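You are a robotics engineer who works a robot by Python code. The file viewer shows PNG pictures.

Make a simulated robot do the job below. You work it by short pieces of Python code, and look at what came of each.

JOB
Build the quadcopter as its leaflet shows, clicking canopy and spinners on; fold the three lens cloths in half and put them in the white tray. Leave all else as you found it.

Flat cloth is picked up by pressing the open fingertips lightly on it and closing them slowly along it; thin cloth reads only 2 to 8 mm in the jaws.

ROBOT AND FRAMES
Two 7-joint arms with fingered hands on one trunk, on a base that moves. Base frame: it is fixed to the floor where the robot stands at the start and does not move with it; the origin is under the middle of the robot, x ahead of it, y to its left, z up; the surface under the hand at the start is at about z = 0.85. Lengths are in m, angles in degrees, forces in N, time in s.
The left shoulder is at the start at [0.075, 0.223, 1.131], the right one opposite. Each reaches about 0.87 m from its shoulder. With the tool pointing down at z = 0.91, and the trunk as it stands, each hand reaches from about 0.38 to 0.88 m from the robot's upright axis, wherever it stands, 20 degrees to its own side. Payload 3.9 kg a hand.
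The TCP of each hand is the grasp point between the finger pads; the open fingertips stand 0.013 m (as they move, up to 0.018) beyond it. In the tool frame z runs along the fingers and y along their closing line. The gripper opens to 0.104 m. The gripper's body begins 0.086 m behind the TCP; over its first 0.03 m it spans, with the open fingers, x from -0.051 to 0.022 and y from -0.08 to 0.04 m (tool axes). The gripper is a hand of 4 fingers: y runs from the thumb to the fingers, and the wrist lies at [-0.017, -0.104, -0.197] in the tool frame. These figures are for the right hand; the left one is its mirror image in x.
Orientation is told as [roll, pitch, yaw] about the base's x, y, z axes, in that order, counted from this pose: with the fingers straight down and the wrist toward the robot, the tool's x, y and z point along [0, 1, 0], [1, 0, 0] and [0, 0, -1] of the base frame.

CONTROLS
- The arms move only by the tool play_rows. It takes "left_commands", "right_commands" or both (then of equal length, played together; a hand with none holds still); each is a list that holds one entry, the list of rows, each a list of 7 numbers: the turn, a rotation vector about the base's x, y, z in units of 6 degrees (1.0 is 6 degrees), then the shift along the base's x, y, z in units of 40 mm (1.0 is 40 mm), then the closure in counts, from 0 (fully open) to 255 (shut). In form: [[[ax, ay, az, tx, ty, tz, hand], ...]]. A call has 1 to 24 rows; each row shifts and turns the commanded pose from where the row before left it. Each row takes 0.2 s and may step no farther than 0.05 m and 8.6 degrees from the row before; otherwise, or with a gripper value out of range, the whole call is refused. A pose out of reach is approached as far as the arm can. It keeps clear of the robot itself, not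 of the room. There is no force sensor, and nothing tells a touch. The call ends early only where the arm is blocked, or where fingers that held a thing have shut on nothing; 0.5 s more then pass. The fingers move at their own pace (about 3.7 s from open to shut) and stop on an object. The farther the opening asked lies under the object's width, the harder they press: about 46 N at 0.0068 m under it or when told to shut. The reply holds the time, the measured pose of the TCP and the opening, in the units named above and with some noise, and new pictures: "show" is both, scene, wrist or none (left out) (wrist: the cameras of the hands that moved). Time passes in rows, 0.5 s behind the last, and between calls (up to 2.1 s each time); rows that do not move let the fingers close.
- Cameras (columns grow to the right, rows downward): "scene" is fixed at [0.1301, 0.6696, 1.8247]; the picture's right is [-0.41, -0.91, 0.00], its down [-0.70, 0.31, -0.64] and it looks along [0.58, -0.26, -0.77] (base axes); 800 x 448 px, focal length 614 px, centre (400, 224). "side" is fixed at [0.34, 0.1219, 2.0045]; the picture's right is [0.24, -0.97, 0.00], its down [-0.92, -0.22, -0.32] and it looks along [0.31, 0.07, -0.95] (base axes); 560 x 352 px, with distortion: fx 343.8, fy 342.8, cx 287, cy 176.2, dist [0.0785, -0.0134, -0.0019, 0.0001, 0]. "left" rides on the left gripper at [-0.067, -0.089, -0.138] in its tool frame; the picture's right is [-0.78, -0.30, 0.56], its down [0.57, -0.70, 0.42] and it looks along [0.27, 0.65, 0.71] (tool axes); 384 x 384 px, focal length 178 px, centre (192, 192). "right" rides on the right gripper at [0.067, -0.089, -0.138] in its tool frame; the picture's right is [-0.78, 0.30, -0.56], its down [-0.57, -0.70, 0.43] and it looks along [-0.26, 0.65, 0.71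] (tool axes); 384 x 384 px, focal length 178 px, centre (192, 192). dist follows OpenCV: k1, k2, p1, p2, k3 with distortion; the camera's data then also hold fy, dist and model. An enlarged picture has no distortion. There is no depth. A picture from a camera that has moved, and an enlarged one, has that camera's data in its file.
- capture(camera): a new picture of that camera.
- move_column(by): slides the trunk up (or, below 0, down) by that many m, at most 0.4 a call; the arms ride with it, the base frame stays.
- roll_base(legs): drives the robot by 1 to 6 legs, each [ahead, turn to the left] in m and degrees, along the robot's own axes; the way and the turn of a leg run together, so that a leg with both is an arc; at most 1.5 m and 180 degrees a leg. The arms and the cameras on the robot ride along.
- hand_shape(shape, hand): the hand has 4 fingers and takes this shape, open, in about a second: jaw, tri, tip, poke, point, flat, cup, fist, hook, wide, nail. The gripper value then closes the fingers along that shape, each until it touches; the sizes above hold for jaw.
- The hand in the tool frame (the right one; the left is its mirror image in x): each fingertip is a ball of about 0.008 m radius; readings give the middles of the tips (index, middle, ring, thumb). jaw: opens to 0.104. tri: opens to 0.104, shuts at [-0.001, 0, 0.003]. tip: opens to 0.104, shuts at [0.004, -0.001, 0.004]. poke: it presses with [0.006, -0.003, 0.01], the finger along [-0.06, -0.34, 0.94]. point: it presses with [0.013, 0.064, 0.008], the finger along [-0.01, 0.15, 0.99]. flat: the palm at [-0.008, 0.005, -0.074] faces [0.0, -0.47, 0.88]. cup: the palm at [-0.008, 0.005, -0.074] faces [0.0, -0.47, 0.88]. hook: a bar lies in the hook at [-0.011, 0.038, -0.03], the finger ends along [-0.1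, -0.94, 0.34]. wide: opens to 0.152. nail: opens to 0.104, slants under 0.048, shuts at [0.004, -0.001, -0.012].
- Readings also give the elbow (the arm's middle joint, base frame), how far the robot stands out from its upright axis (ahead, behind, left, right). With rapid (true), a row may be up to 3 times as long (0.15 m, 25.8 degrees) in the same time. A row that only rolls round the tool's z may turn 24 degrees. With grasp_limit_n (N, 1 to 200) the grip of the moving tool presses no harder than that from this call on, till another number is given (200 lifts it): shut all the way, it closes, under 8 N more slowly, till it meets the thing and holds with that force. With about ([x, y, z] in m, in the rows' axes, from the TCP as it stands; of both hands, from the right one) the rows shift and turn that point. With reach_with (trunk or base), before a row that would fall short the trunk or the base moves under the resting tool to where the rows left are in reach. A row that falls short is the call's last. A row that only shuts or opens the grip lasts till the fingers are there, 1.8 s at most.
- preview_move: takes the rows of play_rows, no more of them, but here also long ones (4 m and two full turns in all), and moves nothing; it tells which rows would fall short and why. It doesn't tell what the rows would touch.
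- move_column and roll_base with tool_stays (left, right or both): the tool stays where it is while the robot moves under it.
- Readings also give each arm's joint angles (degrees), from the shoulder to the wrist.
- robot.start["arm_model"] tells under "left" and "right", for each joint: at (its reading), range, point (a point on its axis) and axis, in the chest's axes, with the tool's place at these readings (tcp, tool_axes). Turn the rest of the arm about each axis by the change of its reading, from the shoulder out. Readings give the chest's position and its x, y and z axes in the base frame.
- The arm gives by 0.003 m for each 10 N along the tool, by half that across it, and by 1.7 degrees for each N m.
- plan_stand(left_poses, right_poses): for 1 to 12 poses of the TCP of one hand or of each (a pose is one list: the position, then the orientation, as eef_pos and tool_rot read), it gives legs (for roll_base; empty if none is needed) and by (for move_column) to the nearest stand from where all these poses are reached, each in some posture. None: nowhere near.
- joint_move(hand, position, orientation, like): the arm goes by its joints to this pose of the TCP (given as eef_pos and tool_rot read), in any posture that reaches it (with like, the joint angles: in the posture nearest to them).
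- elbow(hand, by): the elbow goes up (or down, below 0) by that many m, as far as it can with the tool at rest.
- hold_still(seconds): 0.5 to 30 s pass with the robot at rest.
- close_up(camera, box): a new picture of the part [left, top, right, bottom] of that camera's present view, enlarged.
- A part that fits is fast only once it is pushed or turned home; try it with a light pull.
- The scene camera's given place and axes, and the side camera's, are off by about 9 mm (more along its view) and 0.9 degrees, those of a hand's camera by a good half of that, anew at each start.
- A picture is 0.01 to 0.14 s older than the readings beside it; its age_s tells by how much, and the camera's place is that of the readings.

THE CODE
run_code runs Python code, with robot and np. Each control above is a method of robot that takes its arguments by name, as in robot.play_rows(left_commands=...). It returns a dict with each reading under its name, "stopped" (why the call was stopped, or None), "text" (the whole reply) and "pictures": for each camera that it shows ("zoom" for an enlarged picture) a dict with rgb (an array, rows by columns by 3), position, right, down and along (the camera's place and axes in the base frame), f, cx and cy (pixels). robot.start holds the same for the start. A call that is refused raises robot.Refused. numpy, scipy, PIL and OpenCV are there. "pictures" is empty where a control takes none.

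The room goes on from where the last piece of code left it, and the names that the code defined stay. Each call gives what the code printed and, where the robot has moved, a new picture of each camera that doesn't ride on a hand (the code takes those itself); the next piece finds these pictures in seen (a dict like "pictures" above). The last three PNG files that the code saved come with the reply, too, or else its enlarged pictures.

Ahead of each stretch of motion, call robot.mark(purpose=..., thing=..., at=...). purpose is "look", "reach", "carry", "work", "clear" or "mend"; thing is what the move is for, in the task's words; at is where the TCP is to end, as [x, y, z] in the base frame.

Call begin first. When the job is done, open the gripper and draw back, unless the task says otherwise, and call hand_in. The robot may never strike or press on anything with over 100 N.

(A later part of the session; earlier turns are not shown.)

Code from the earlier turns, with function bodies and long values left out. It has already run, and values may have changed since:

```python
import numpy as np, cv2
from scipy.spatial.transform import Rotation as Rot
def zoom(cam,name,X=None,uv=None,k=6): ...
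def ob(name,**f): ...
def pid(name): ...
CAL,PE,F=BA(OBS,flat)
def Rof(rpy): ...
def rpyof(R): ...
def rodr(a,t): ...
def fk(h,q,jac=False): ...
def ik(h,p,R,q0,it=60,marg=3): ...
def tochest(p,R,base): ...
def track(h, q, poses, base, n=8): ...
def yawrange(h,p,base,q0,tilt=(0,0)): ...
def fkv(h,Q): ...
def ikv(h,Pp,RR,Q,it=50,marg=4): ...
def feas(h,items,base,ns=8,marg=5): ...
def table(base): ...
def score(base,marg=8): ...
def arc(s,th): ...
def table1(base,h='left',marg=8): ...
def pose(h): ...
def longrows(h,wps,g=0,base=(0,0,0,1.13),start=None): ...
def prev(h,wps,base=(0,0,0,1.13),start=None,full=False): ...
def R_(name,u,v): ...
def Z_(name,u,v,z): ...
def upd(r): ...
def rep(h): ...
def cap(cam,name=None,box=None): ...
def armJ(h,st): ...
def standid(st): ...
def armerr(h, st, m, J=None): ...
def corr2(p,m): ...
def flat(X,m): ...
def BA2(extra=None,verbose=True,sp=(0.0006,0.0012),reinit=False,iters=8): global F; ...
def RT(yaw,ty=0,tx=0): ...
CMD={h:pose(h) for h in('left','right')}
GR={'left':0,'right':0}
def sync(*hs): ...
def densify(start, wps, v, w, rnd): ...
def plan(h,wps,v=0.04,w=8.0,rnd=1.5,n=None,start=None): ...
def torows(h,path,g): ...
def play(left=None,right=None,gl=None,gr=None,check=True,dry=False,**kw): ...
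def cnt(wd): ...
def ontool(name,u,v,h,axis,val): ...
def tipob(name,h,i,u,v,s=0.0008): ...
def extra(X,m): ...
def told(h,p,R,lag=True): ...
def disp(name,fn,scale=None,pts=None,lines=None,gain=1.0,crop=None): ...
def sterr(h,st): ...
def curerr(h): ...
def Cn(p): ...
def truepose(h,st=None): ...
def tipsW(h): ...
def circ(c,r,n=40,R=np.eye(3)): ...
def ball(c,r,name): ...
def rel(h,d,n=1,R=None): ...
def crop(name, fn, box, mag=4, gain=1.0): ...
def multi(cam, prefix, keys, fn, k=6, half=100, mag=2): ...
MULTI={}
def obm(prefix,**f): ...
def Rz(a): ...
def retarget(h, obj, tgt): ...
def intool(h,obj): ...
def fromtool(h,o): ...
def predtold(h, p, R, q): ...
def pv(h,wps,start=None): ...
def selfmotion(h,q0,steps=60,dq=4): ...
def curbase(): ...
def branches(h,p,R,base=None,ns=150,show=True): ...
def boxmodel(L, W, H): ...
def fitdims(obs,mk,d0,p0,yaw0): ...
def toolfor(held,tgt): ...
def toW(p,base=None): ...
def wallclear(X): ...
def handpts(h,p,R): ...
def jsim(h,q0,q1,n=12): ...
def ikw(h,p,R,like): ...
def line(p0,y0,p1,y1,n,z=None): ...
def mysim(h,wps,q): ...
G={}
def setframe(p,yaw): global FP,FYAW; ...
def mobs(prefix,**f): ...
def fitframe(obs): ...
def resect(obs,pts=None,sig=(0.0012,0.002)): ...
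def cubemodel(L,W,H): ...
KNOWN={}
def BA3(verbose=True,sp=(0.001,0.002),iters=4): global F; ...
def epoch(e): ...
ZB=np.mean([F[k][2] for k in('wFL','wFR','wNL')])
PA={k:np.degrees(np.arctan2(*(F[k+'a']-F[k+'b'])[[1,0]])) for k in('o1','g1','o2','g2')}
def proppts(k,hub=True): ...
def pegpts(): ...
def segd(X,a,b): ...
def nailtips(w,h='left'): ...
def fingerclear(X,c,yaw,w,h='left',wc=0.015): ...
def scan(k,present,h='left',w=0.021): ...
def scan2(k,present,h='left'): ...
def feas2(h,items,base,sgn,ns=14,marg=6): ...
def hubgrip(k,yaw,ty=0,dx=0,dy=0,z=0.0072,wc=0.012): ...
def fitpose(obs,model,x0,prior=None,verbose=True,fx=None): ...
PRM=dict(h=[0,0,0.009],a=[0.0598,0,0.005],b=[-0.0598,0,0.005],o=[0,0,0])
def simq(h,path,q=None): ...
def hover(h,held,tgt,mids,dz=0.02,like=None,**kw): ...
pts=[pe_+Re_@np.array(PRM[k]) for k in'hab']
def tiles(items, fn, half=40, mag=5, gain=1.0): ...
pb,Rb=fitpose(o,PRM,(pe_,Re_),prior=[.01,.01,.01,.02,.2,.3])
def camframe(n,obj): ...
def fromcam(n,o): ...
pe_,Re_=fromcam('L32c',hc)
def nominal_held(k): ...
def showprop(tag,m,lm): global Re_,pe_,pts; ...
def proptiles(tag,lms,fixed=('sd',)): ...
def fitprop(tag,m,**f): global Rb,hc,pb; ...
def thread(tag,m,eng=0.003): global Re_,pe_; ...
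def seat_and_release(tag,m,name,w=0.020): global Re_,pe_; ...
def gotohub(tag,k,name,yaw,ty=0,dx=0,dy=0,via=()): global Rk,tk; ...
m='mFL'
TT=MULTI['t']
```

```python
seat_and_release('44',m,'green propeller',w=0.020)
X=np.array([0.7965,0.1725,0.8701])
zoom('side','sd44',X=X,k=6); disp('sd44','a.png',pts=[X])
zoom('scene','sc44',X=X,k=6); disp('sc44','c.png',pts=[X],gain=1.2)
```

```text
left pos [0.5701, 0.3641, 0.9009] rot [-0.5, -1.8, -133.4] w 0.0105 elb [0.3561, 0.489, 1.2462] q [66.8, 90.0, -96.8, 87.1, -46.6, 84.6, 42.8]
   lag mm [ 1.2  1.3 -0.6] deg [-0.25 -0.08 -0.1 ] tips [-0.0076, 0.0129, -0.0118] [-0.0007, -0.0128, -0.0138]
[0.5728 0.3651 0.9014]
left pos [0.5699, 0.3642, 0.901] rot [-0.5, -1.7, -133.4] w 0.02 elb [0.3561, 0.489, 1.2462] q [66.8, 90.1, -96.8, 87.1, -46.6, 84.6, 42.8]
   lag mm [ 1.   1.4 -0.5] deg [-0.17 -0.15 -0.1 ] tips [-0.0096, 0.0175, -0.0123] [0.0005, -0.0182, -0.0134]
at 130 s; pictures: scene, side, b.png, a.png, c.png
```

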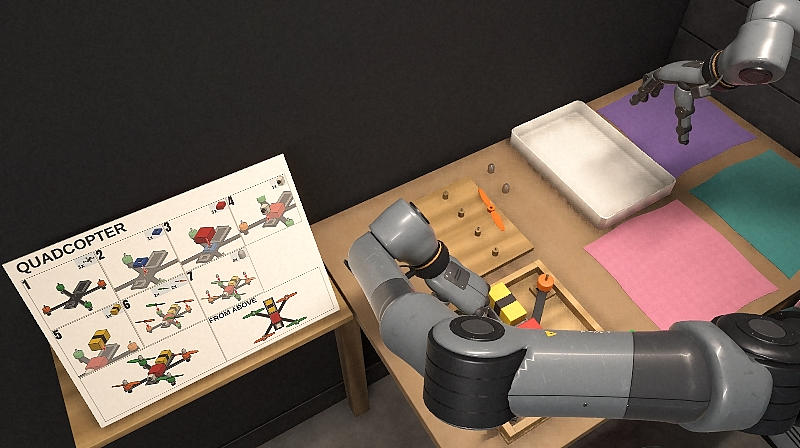

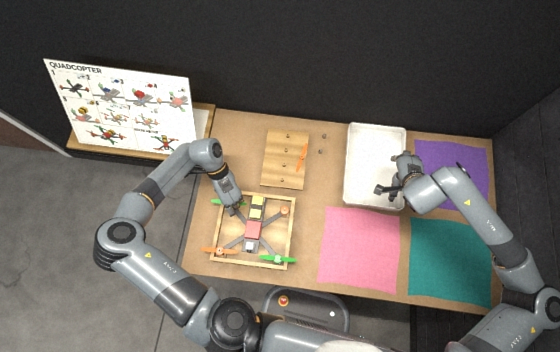

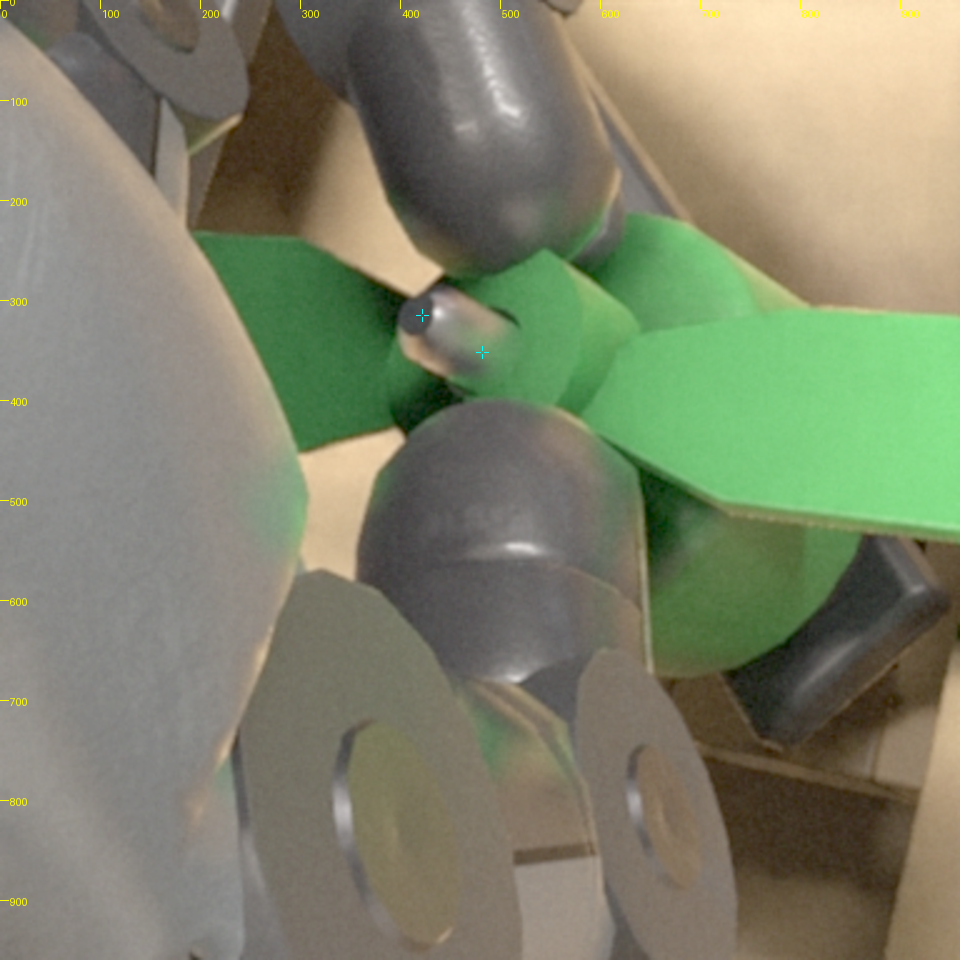

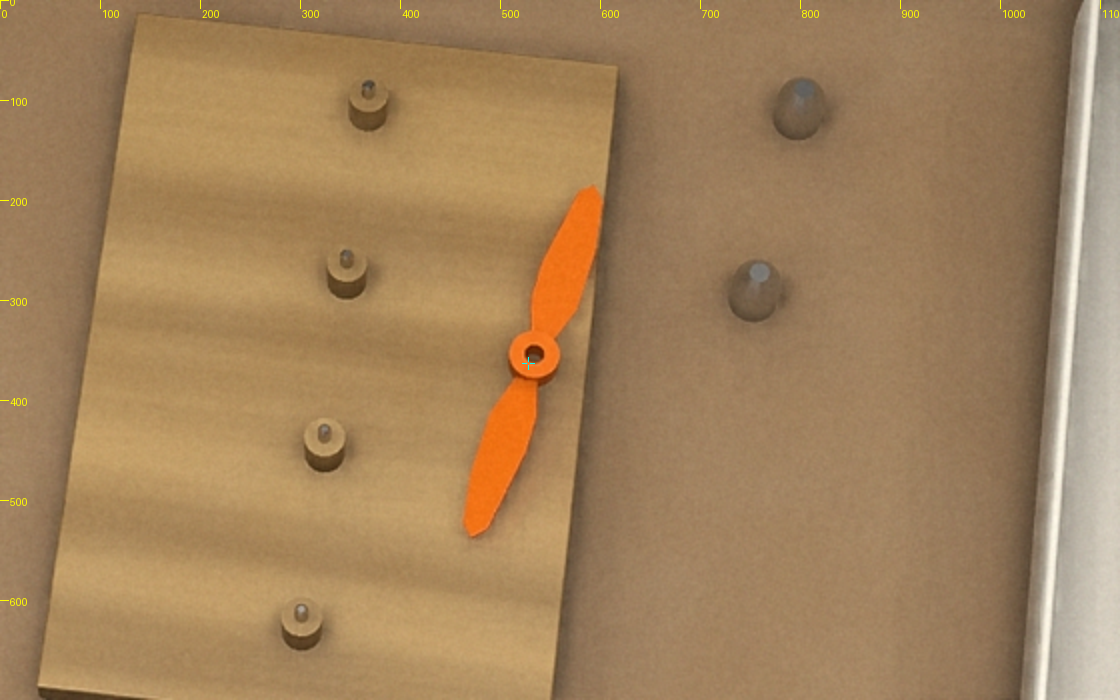

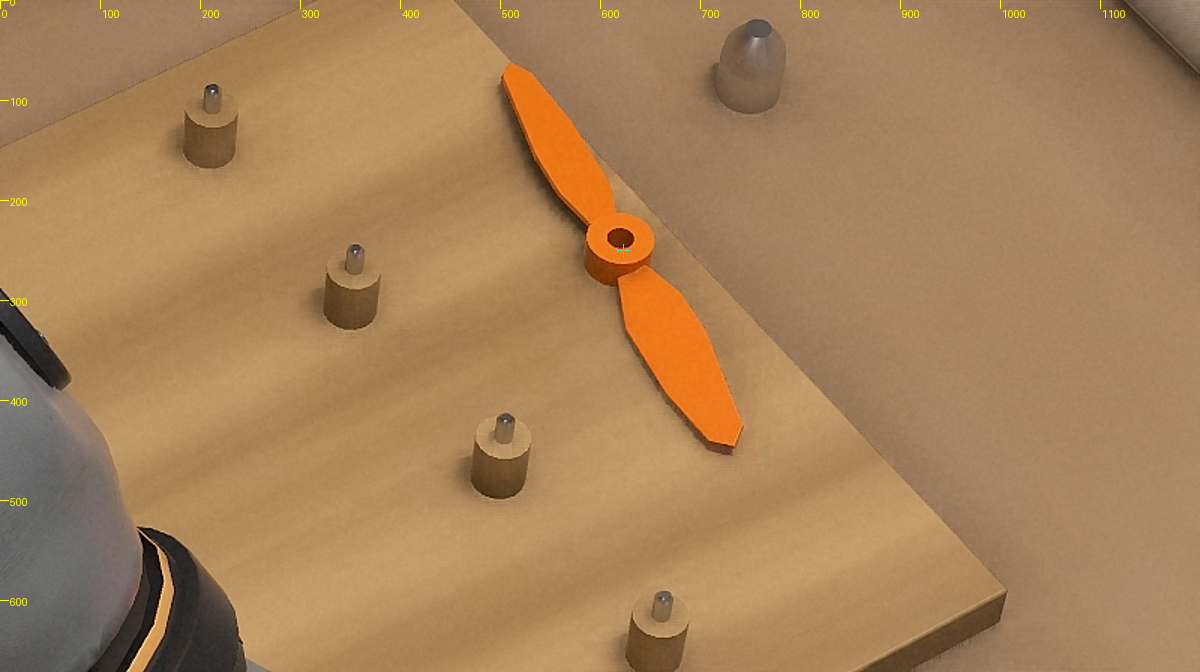

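```python
ob('sd44',o3=(534,354),pg2=(346.5,254),pg3=(324.5,428),sp4=(759,272),sp3=(805,89)); ob('sc44',o3=(620.5,238),pg2=(356,247),pg3=(506,417),sp4=(759,29))
KNOWN['o3']=(np.array([0.8,0.171,0.8701]),np.array([0.05,0.05,0.0003]))
BA3(verbose=False); print(F['o3'],F['sp3'],F['sp4'],F['sp1'],F['sp2'])
a_=Z_('sd44',593,185,0.866); b_=Z_('sd44',472,537,0.866); print(a_,b_); PA['o3']=np.degrees(np.arctan2(*(a_-b_)[[1,0]])); print(PA['o3'])
print(Z_('sd44',590,330,ZB),Z_('sd44',575,460,ZB))
for yaw in(-60,-75,-90,-105):
    tk,Rk=hubgrip('o3',yaw,0,0,0,z=0.008); 
    held_=(Rk.T@(F['o3']-[0,0,0.009]-tk),Rk.T@Rz(PA['o3']))
    pt,Rt=toolfor(held_,(G['mFR']-[0,0,0.017],Rz(FYAW-90)))
    p_,Rr=CMD['left']
    wps=[(p_+[0,0,.04],Rr),(tk+[0,0,.08],Rk),(tk,Rk),(tk+[0,0,.08],Rk),(pt+[0,0,.04],Rt),(pt,Rt)]
    print(yaw,rpyof(Rt).round(0),pv('left',wps),simq('left',plan('left',wps[:3])).round(0),simq('left',plan('left',wps)).round(0),wallclear(handpts('left',tk,Rk)).min())
```

```text
[0.8001 0.1714 0.8701] [0.9043 0.1111 0.8712] [0.8415 0.1118 0.8713] [0.7311 0.4521 0.8712] [0.6518 0.4529 0.8712]
[0.8598 0.1668 0.866 ] [0.7407 0.1764 0.866 ]
-4.6014105032704
[0.8153 0.1573 0.8611] [0.7735 0.1524 0.8611]
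-60 [   0.    0. -139.] every row is in reach [ 72.  58. -98.  68. -37.  36. 112.] [ 74.  71. -96.  94. -49.  74.  63.] 0.09131380213382187
-75 [   0.    0. -154.] every row is in reach [ 71.  53. -96.  59. -34.  49.  96.] [ 76.  66. -97.  91. -52.  81.  53.] 0.10626699976642658
-90 [   0.    0. -169.] every row is in reach [ 71.  47. -95.  47. -33.  62.  82.] [ 78.  62. -98.  89. -57.  88.  44.] 0.1257138636050769
-105 [  0.   0. 176.] every row is in reach [ 71.  38. -96.  32. -33.  77.  68.] [ 81.  59. -99.  89. -61.  92.  34.] 0.143387175524216
at 130 s; pictures: scene, side
```

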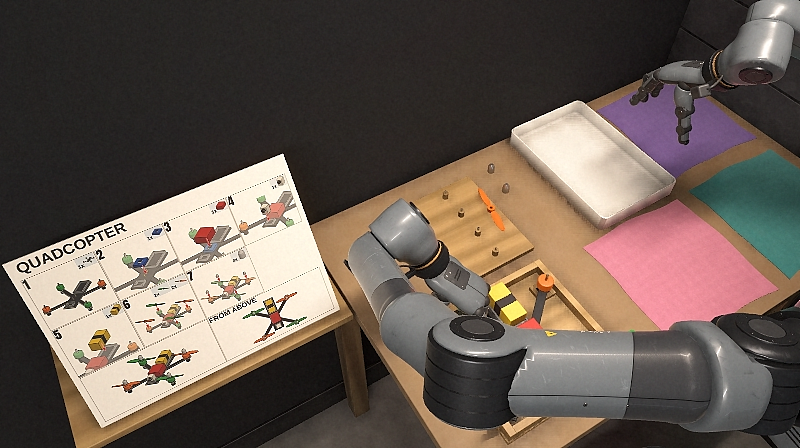

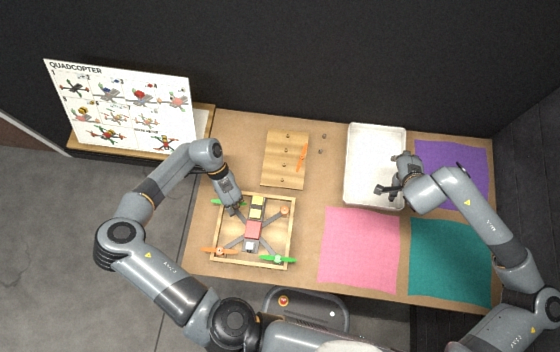

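```python
gotohub('45','o3','orange propeller',-73)
```

```text
13 every row is in reach
left pos [0.8006, 0.1756, 0.8911] rot [-1.4, -0.6, -72.6] w 0.02 elb [0.4832, 0.396, 1.196] q [73.5, 57.5, -96.1, 63.2, -33.9, 49.3, 100.6]
   lag mm [ 0.9  0.3 -0.5] deg [-0.01  0.18 -0.2 ] tips [-0.0096, 0.0175, -0.0123] [-0.0003, -0.0194, -0.0126]
at 133 s; pictures: scene, side, a.png
```

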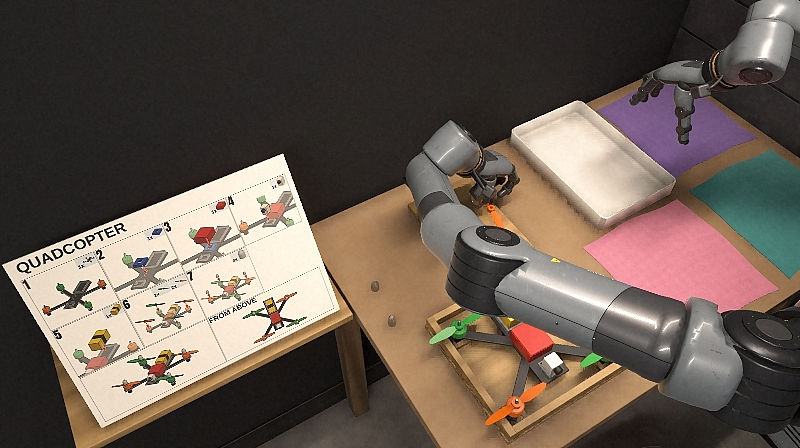

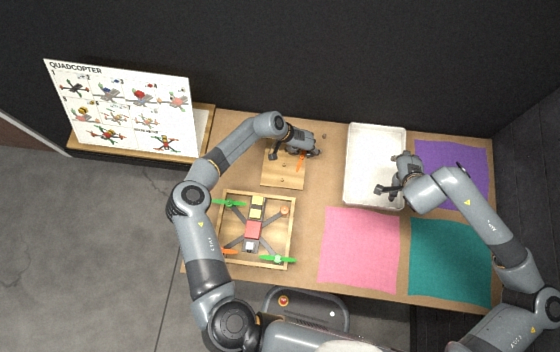

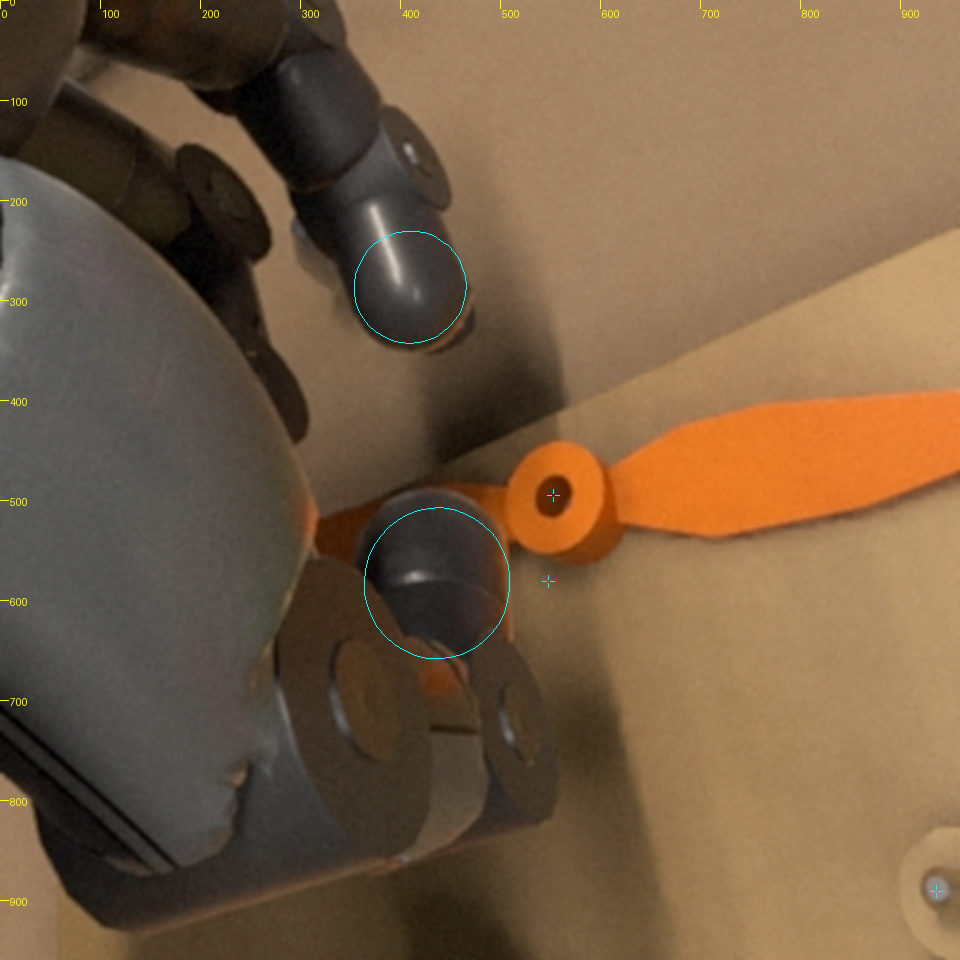

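```python
ob('L45',o3=(553.5,496),pg3=(936,888)); BA3(verbose=False)
tk,Rk=hubgrip('o3',-73,0,0,0,z=0.0082)
p,R=told('left',tk,Rk); pp=p+[-0.0006,-0.0002,0]
r=play(left=plan('left',[(pp+[0,0,.026],R),(pp,R)],v=.009,rnd=.8))
T=tipsW('left'); print(T[[0,3]]-F['o3'], (T[0]+T[3])/2-F['o3'], T[[0,3],2]-ZB)
zoom('left','L46',X=F['o3'],k=5); disp('L46','a.png',gain=1.4,pts=[F['o3']],lines=[ball(T[0],0.007,'L46'),ball(T[3],0.008,'L46')])
```

```text
left pos [0.8003, 0.1754, 0.859] rot [-1.2, -0.6, -72.6] w 0.0203 elb [0.4849, 0.3901, 1.1769] q [70.3, 54.9, -95.8, 60.5, -33.3, 47.7, 97.8]
   lag mm [ 1.4  1.1 -0. ] deg [ 0.05 -0.01 -0.16] tips [-0.0096, 0.0175, -0.0123] [-0.0003, -0.0194, -0.0126]
[[-0.0003 -0.0187 -0.0006]
 [-0.002   0.0193 -0.0003]] [-0.0012  0.0003 -0.0004] [0.0084 0.0088]
at 134 s; pictures: scene, side, a.png
```

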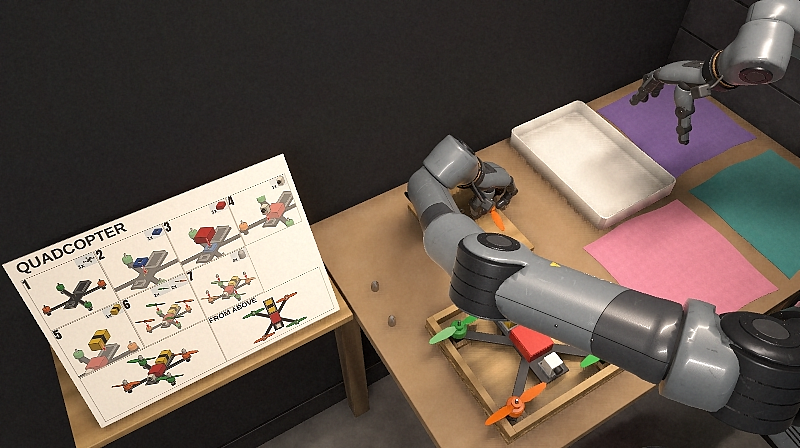

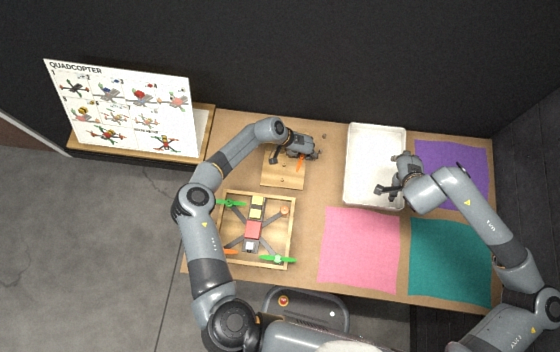

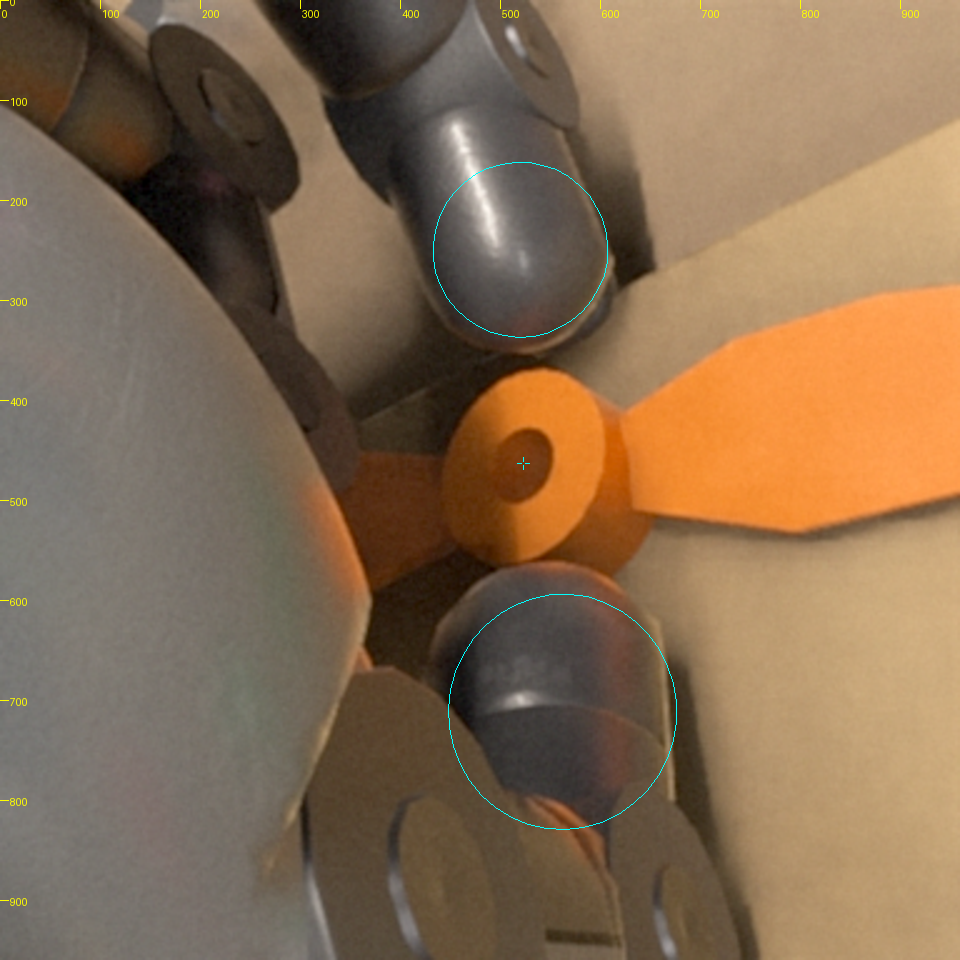

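```python
r=play(left=rel('left',[0,0,0.0003],1)*3,gl=[GR['left'],255,255],grasp_limit_n=6)
zoom('left','L47',X=F['o3'],k=5); T=tipsW('left'); disp('L47','a.png',gain=1.4,pts=[F['o3']],lines=[ball(T[0],0.007,'L47'),ball(T[3],0.008,'L47')])
held=nominal_held('o3'); m='mFR'
lift=rel('left',[0,0,.032],4)
tgt=(G[m]+[0,0,.009],Rz(FYAW-90))
pt,Rt=toolfor(held,tgt); print(pt,rpyof(Rt),G[m])
mids=[(lift[-1][0]+[-0.02,0.0,0.058],lift[-1][1])]
path=lift+hover('left',held,tgt,mids,v=.035,w=8.2,rnd=1.4,start=lift[-1])
print(len(path),play(left=path,dry=True))
```

```text
left pos [0.7998, 0.1751, 0.8589] rot [-1.3, -0.6, -72.6] w 0.0097 elb [0.485, 0.3912, 1.177] q [70.3, 54.9, -95.8, 60.6, -33.3, 47.6, 97.9]
   lag mm [ 0.9  0.8 -0.4] deg [ 0.02  0.09 -0.17] tips [-0.0082, 0.0101, -0.0119] [0.0006, -0.0158, -0.0139]
[0.5922 0.1779 0.9224] [  -0.0873    0.0558 -152.4393] [0.592  0.1826 0.9173]
18 (18, 'every row is in reach\nleft fingertips at the last pose, as now bent (base frame): [[0.575, 0.184, 0.938], [0.596, 0.173, 0.98], [0.609, 0.159, 0.987], [0.601, 0.188, 0.939]]')
at 136 s; pictures: scene, side, a.png
```

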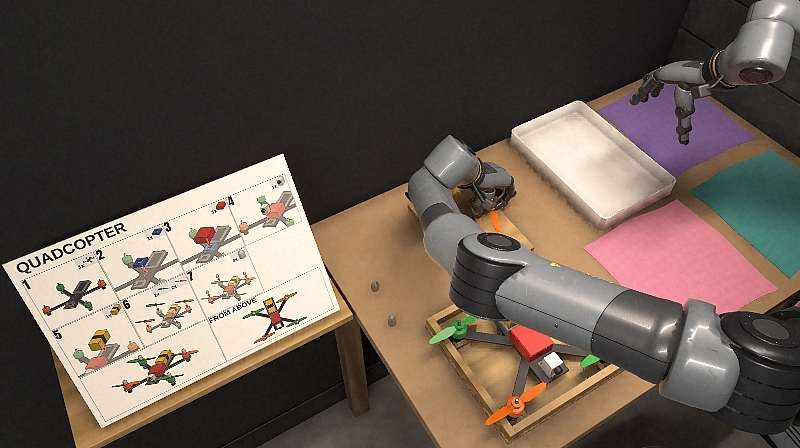

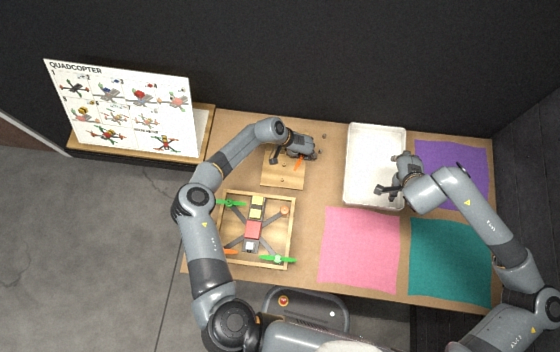

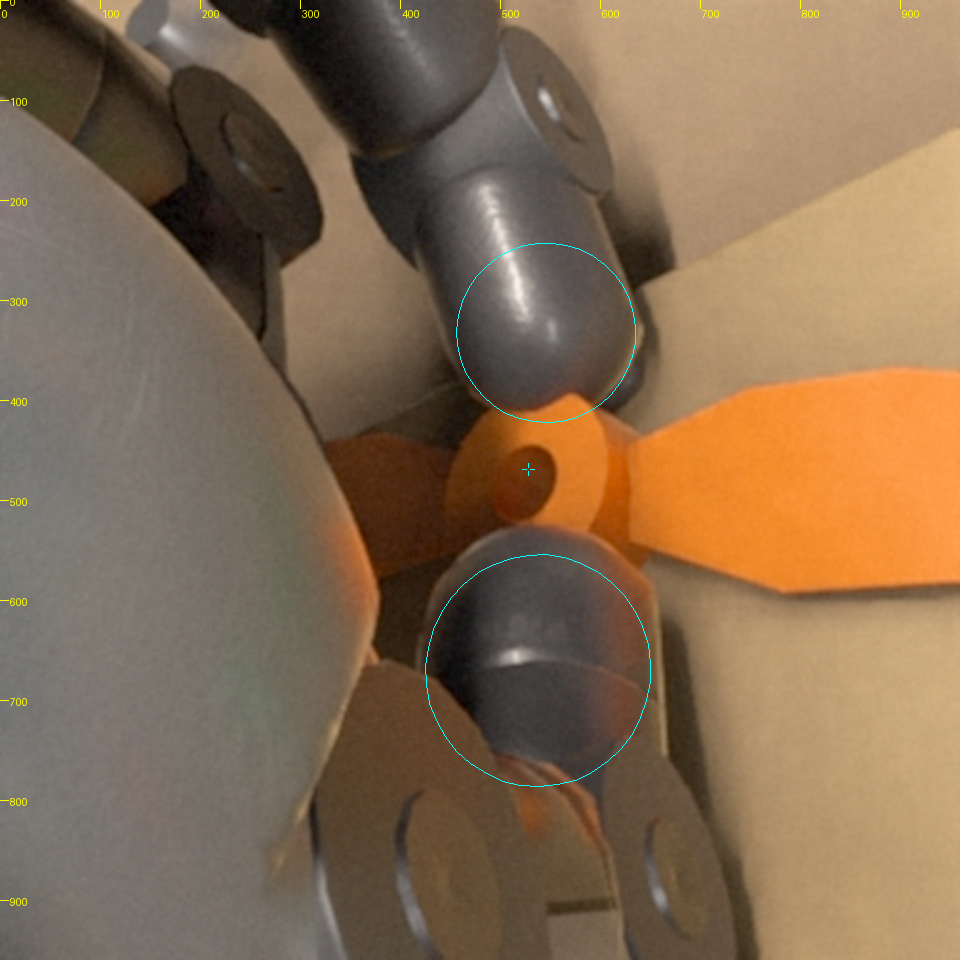

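```python
a_=Z_('L47',900,478,0.866); print(a_); az=np.degrees(np.arctan2(*(F['o3']-a_)[[1,0]])); print(az); PA['o3']=az
held=nominal_held('o3')
path=lift+hover('left',held,tgt,mids,v=.035,w=8.2,rnd=1.4,start=lift[-1])
robot.mark(purpose='carry',thing='orange propeller',at=[0.592,0.178,0.9])
r=play(left=path)
showprop('48',m,[])
```

```text
[0.7719 0.1791 0.866 ]
-15.152251631397927
left pos [0.5883, 0.1816, 0.9255] rot [-0.2, -0.9, -141.5] w 0.0076 elb [0.436, 0.444, 1.236] q [75.8, 72.7, -94.6, 95.7, -48.3, 78.0, 62.6]
   lag mm [ 0.5  1.5 -1. ] deg [ 0.02 -0.33 -0.15] tips [-0.0085, 0.0096, -0.0115] [0.0005, -0.0157, -0.0129]
by grip [0.5918 0.1841 0.926 ] [  0.3145  -0.0135 -83.9683] [0.592  0.1826 0.9173]
at 140 s; pictures: scene, side, a.png, b.png, c.png
```

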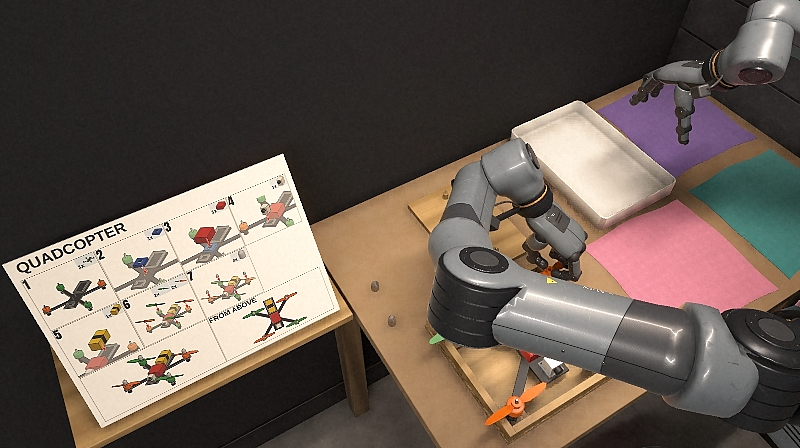

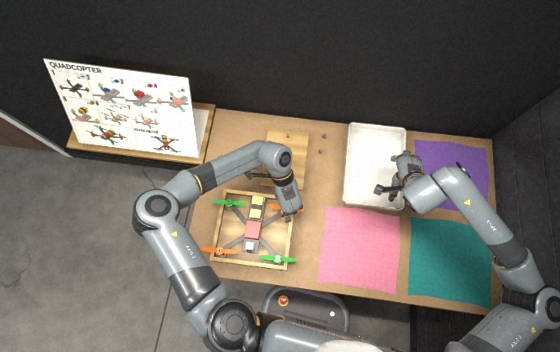

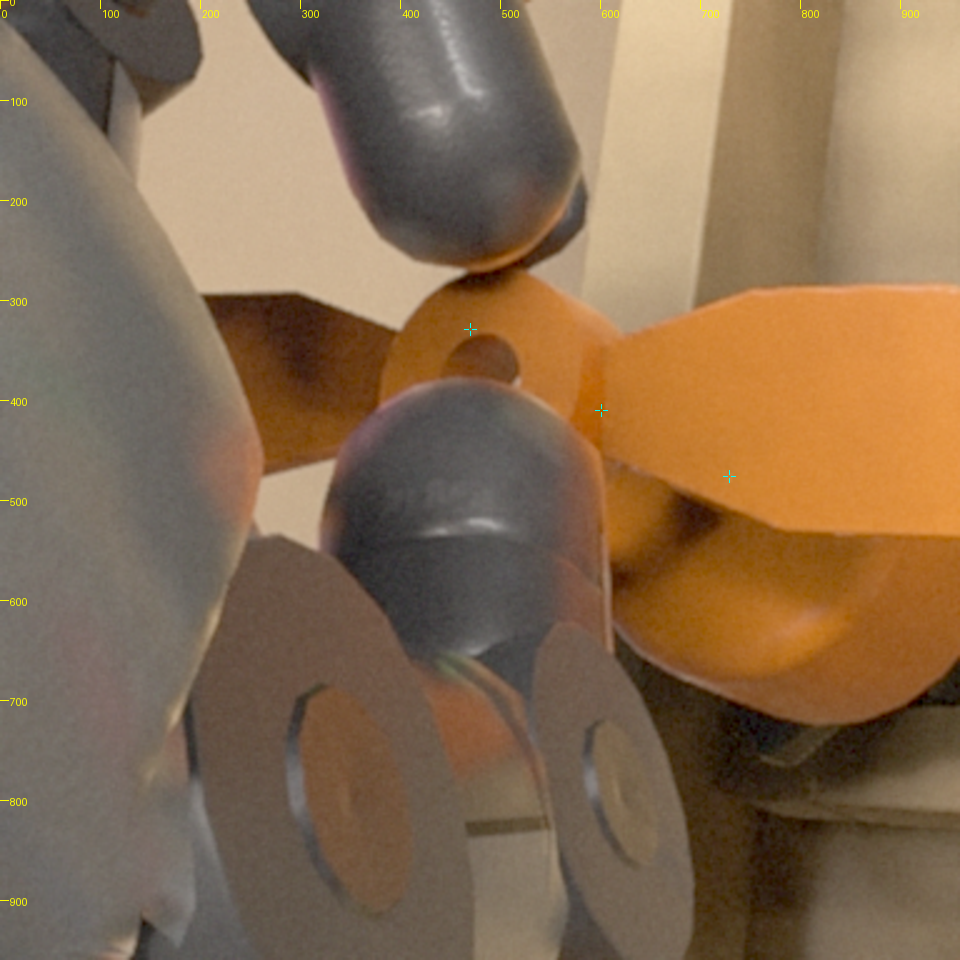

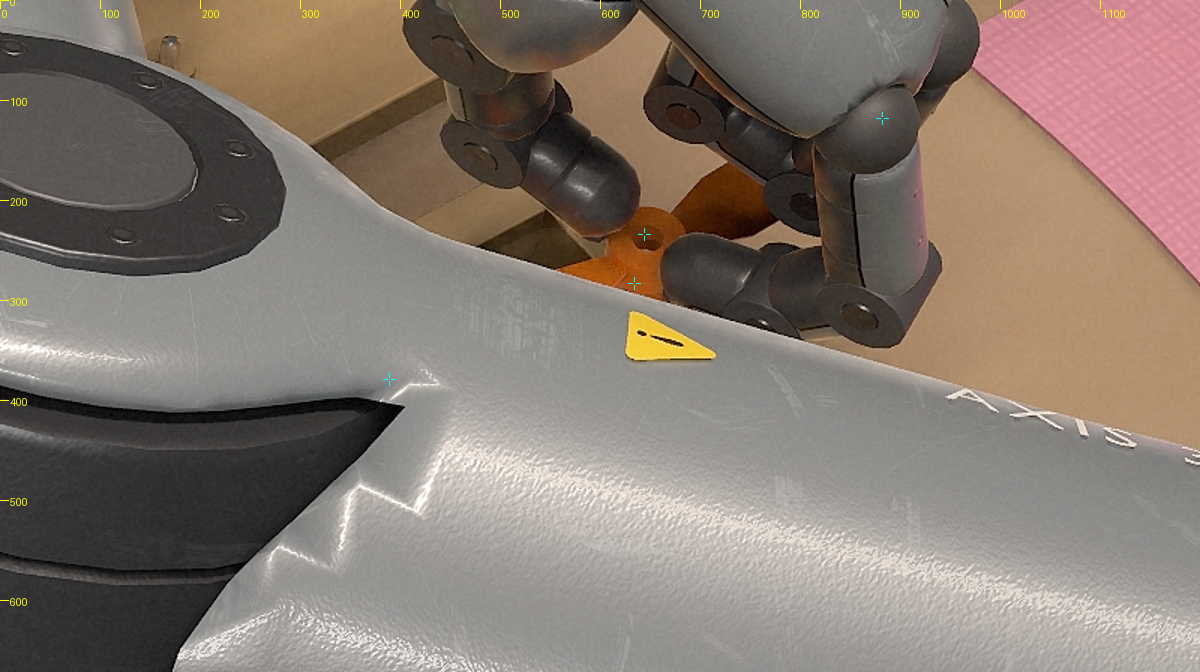

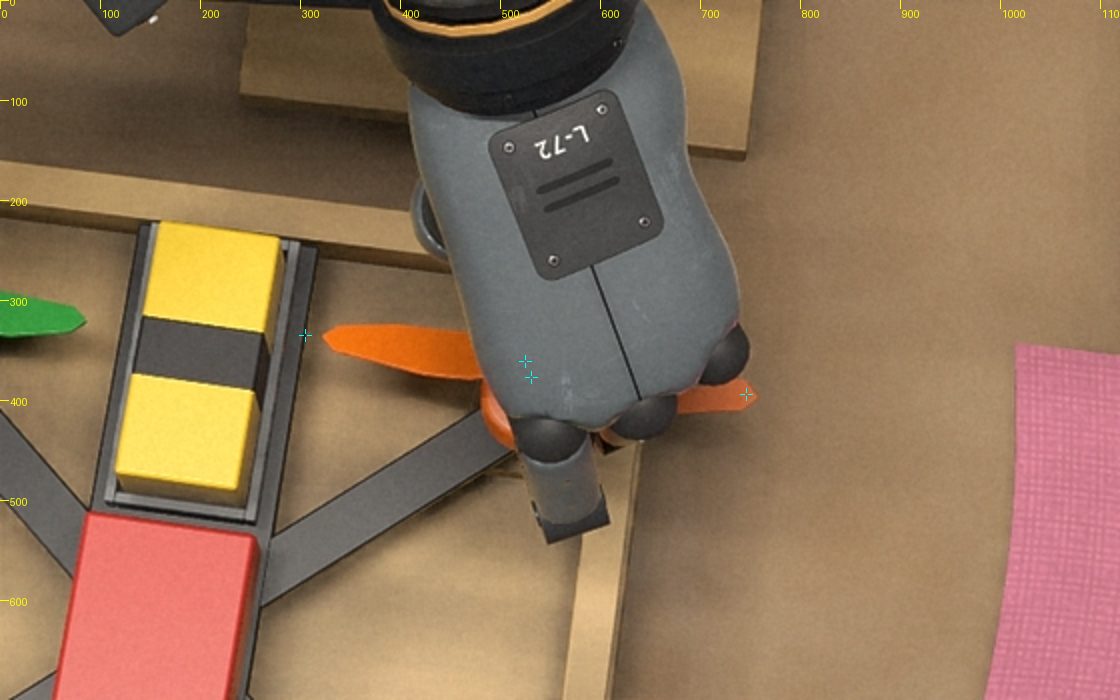

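```python
zoom('left','L48t',X=pts[2],k=3); disp('L48t','b.png',gain=1.5,pts=pts)
crop('sc48','c.png',(540,160,800,310),mag=4.5,gain=1.9)
crop('L48','a.png',(340,240,700,480),mag=3,gain=1.6)
```

```text
at 140 s; pictures: b.png, c.png, a.png
```

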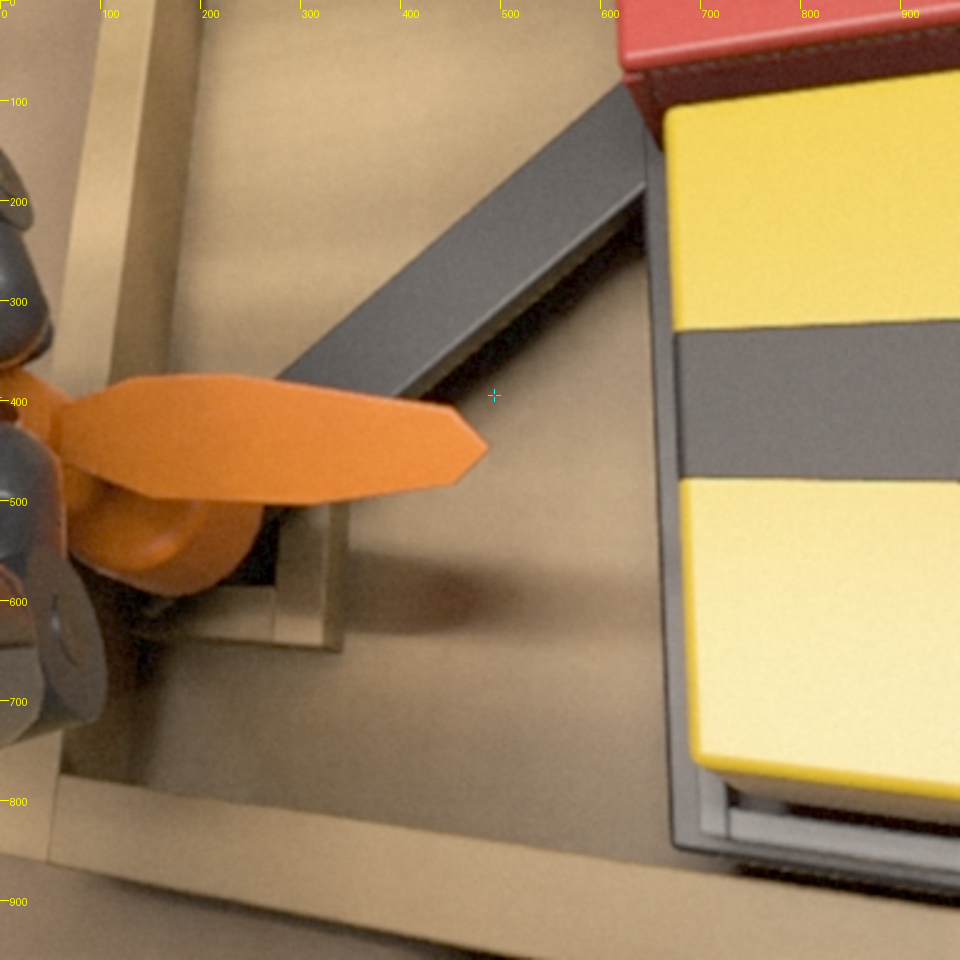

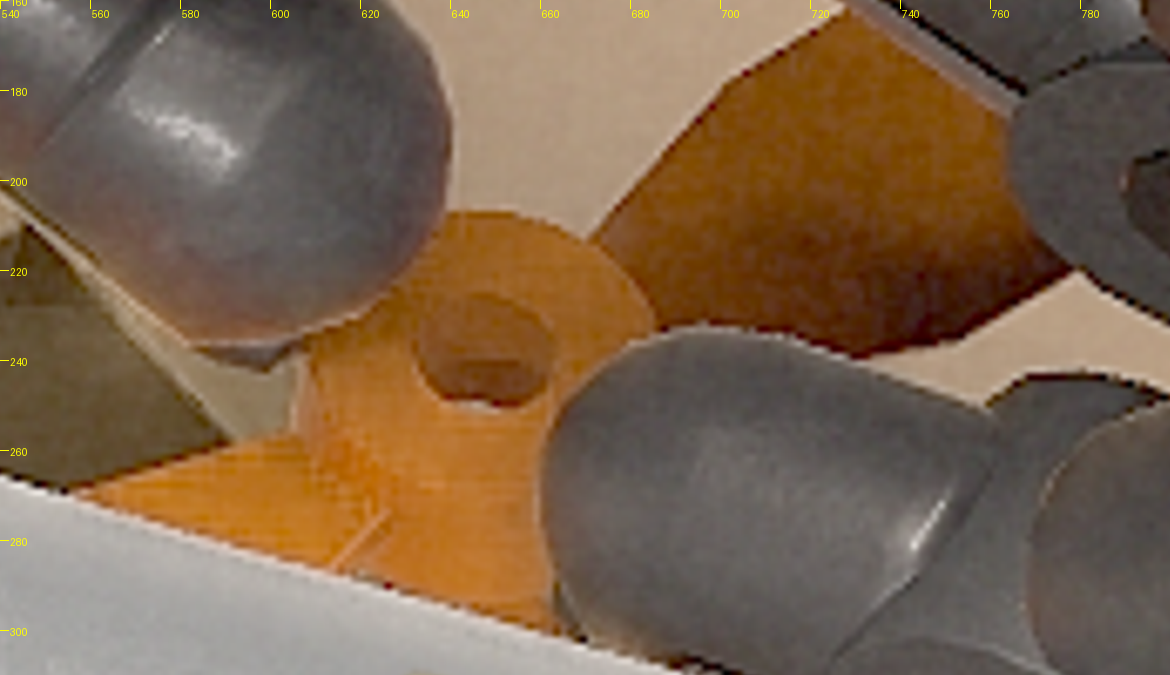

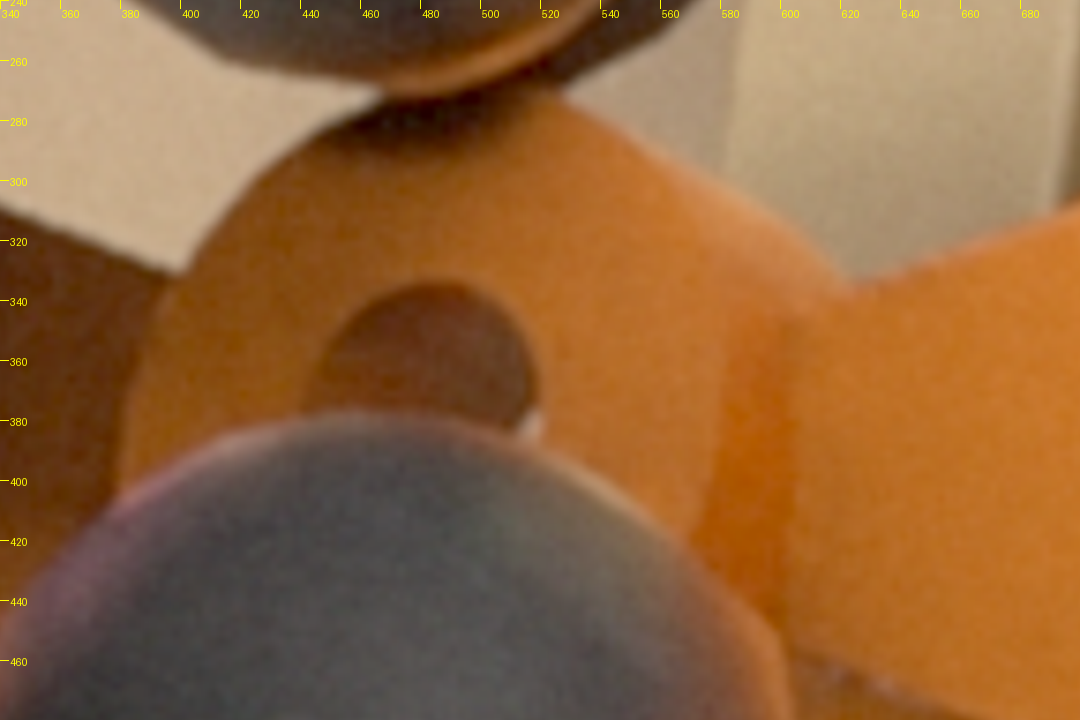

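```python
ci=('circ',0.009,0.003); co=('circ',0.009,0.0075)
o=[('sd48','a',757,397),('sd48','b',323,338),('L48t','b',488,447),('sc48','h',647.3,237.7)]
o+=[('L48',ci,u,v) for u,v in[(486,333),(519,362),(443,365),(505,339),(461,341),(520,376)]]
o+=[('L48',co,u,v) for u,v in[(380,392),(399,332),(440,287),(580,380),(576,407)]]
o+=[('sc48',co,u,v) for u,v in[(647,206.5),(670,213),(685,232),(609,240)]]
pb,Rb=fitpose(o,PRM,(pe_,Re_),prior=[.005,.005,.005,.3,.4,.3]); hc=camframe('L48',(pb,Rb))
print('to shaft mm',(G[m]-pb)*1000,'tips',(tipsW('left')[[0,3]]-pb)@Rb,Rb[:,2])
disp('L48','a.png',gain=1.6,lines=[circ(pb+Rb@[0,0,.009],.003,R=Rb),circ(pb+Rb@[0,0,.009],.0075,R=Rb),circ(pb,.0075,R=Rb),circ(G[m]-[0,0,.017],0.014)])
disp('sc48','b.png',gain=1.8,lines=[circ(pb+Rb@[0,0,.009],.003,R=Rb),circ(pb+Rb@[0,0,.009],.0075,R=Rb),circ(pb,.0075,R=Rb)])
```

```text
pos [0.5935 0.1804 0.9203] rpy [ -1.22  -4.45 -85.02] sd mm [0.36 0.17 0.2 ] deg [2.69 0.5  0.23] res mm [ 0.3  -0.19 -0.27 -0.22  0.09  0.02 -0.05  0.34  0.03  0.05 -0.01  0.05  0.03  0.05 -0.02 -0.05 -0.06  0.01  0.09  0.06  0.14  0.   -0.16]
to shaft mm [-1.4271  2.1326 -2.9985] tips [[-0.     -0.0136  0.0129]
 [-0.0061  0.0124  0.0155]] [0.0144 0.0792 0.9968]
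at 140 s; pictures: a.png, b.png
```

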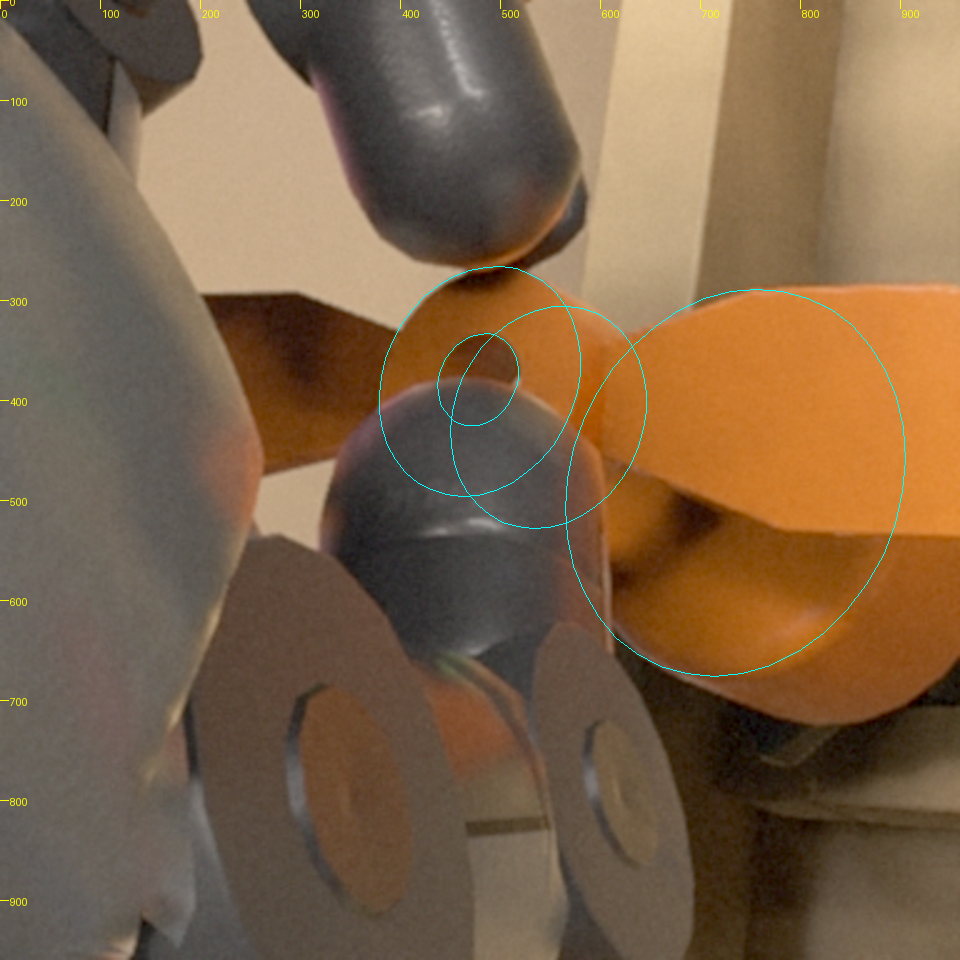

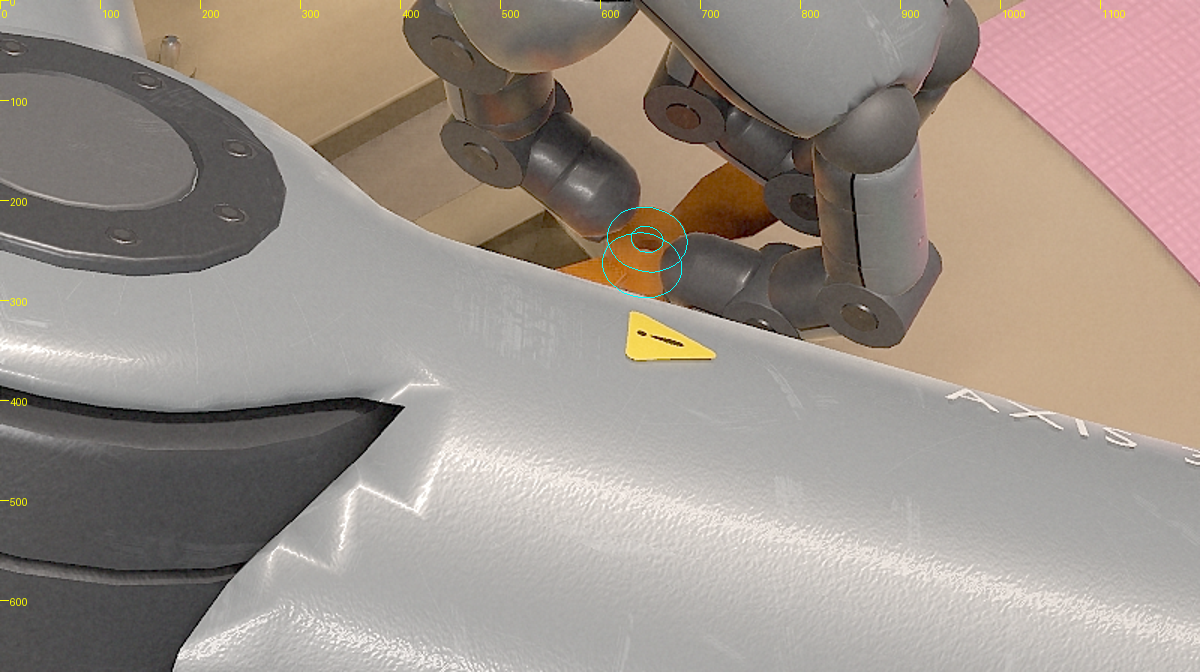

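```python
ax=Rb[:,2]; dR=Rot.from_rotvec(np.cross(ax,[0,0,1])).as_matrix()
p,R=retarget('left',(pb,Rb),(np.array([G[m][0],G[m][1],pb[2]]),dR@Rb)); dz=pb[2]-G[m][2]
path=plan('left',[(p,R)],n=2)+[(p+[0,0,-z],R) for z in(0.001,dz,dz+0.0015,dz+0.0032)]
r=play(left=path)
zoom('left','L49',X=G[m]+[0,0,0.002],k=6); pe_,Re_=fromcam('L49',hc); print(pe_,(G[m]-pe_)*1000)
disp('L49','a.png',gain=1.8,lines=[circ(pe_+Re_@[0,0,.009],.003,R=Re_),circ(pe_+Re_@[0,0,.009],.0075,R=Re_)],pts=[G[m],G[m]-[0,0,0.017]])
zoom('scene','sc49',X=pe_,k=6); disp('sc49','b.png',gain=1.8,pts=[G[m]],lines=[circ(pe_+Re_@[0,0,.009],.0075,R=Re_)])
```

```text
left pos [0.5874, 0.1837, 0.9192] rot [-3.1, 2.2, -141.5] w 0.0076 elb [0.442, 0.4391, 1.238] q [77.1, 71.5, -95.7, 96.0, -51.6, 77.7, 66.4]
   lag mm [ 1.1  1.6 -1. ] deg [-0.32 -0.11 -0.13] tips [-0.0085, 0.0096, -0.0115] [0.0005, -0.0157, -0.0129]
[0.5927 0.1826 0.9142] [-0.6333 -0.0403  3.1258]
at 141 s; pictures: scene, side, a.png, b.png
```

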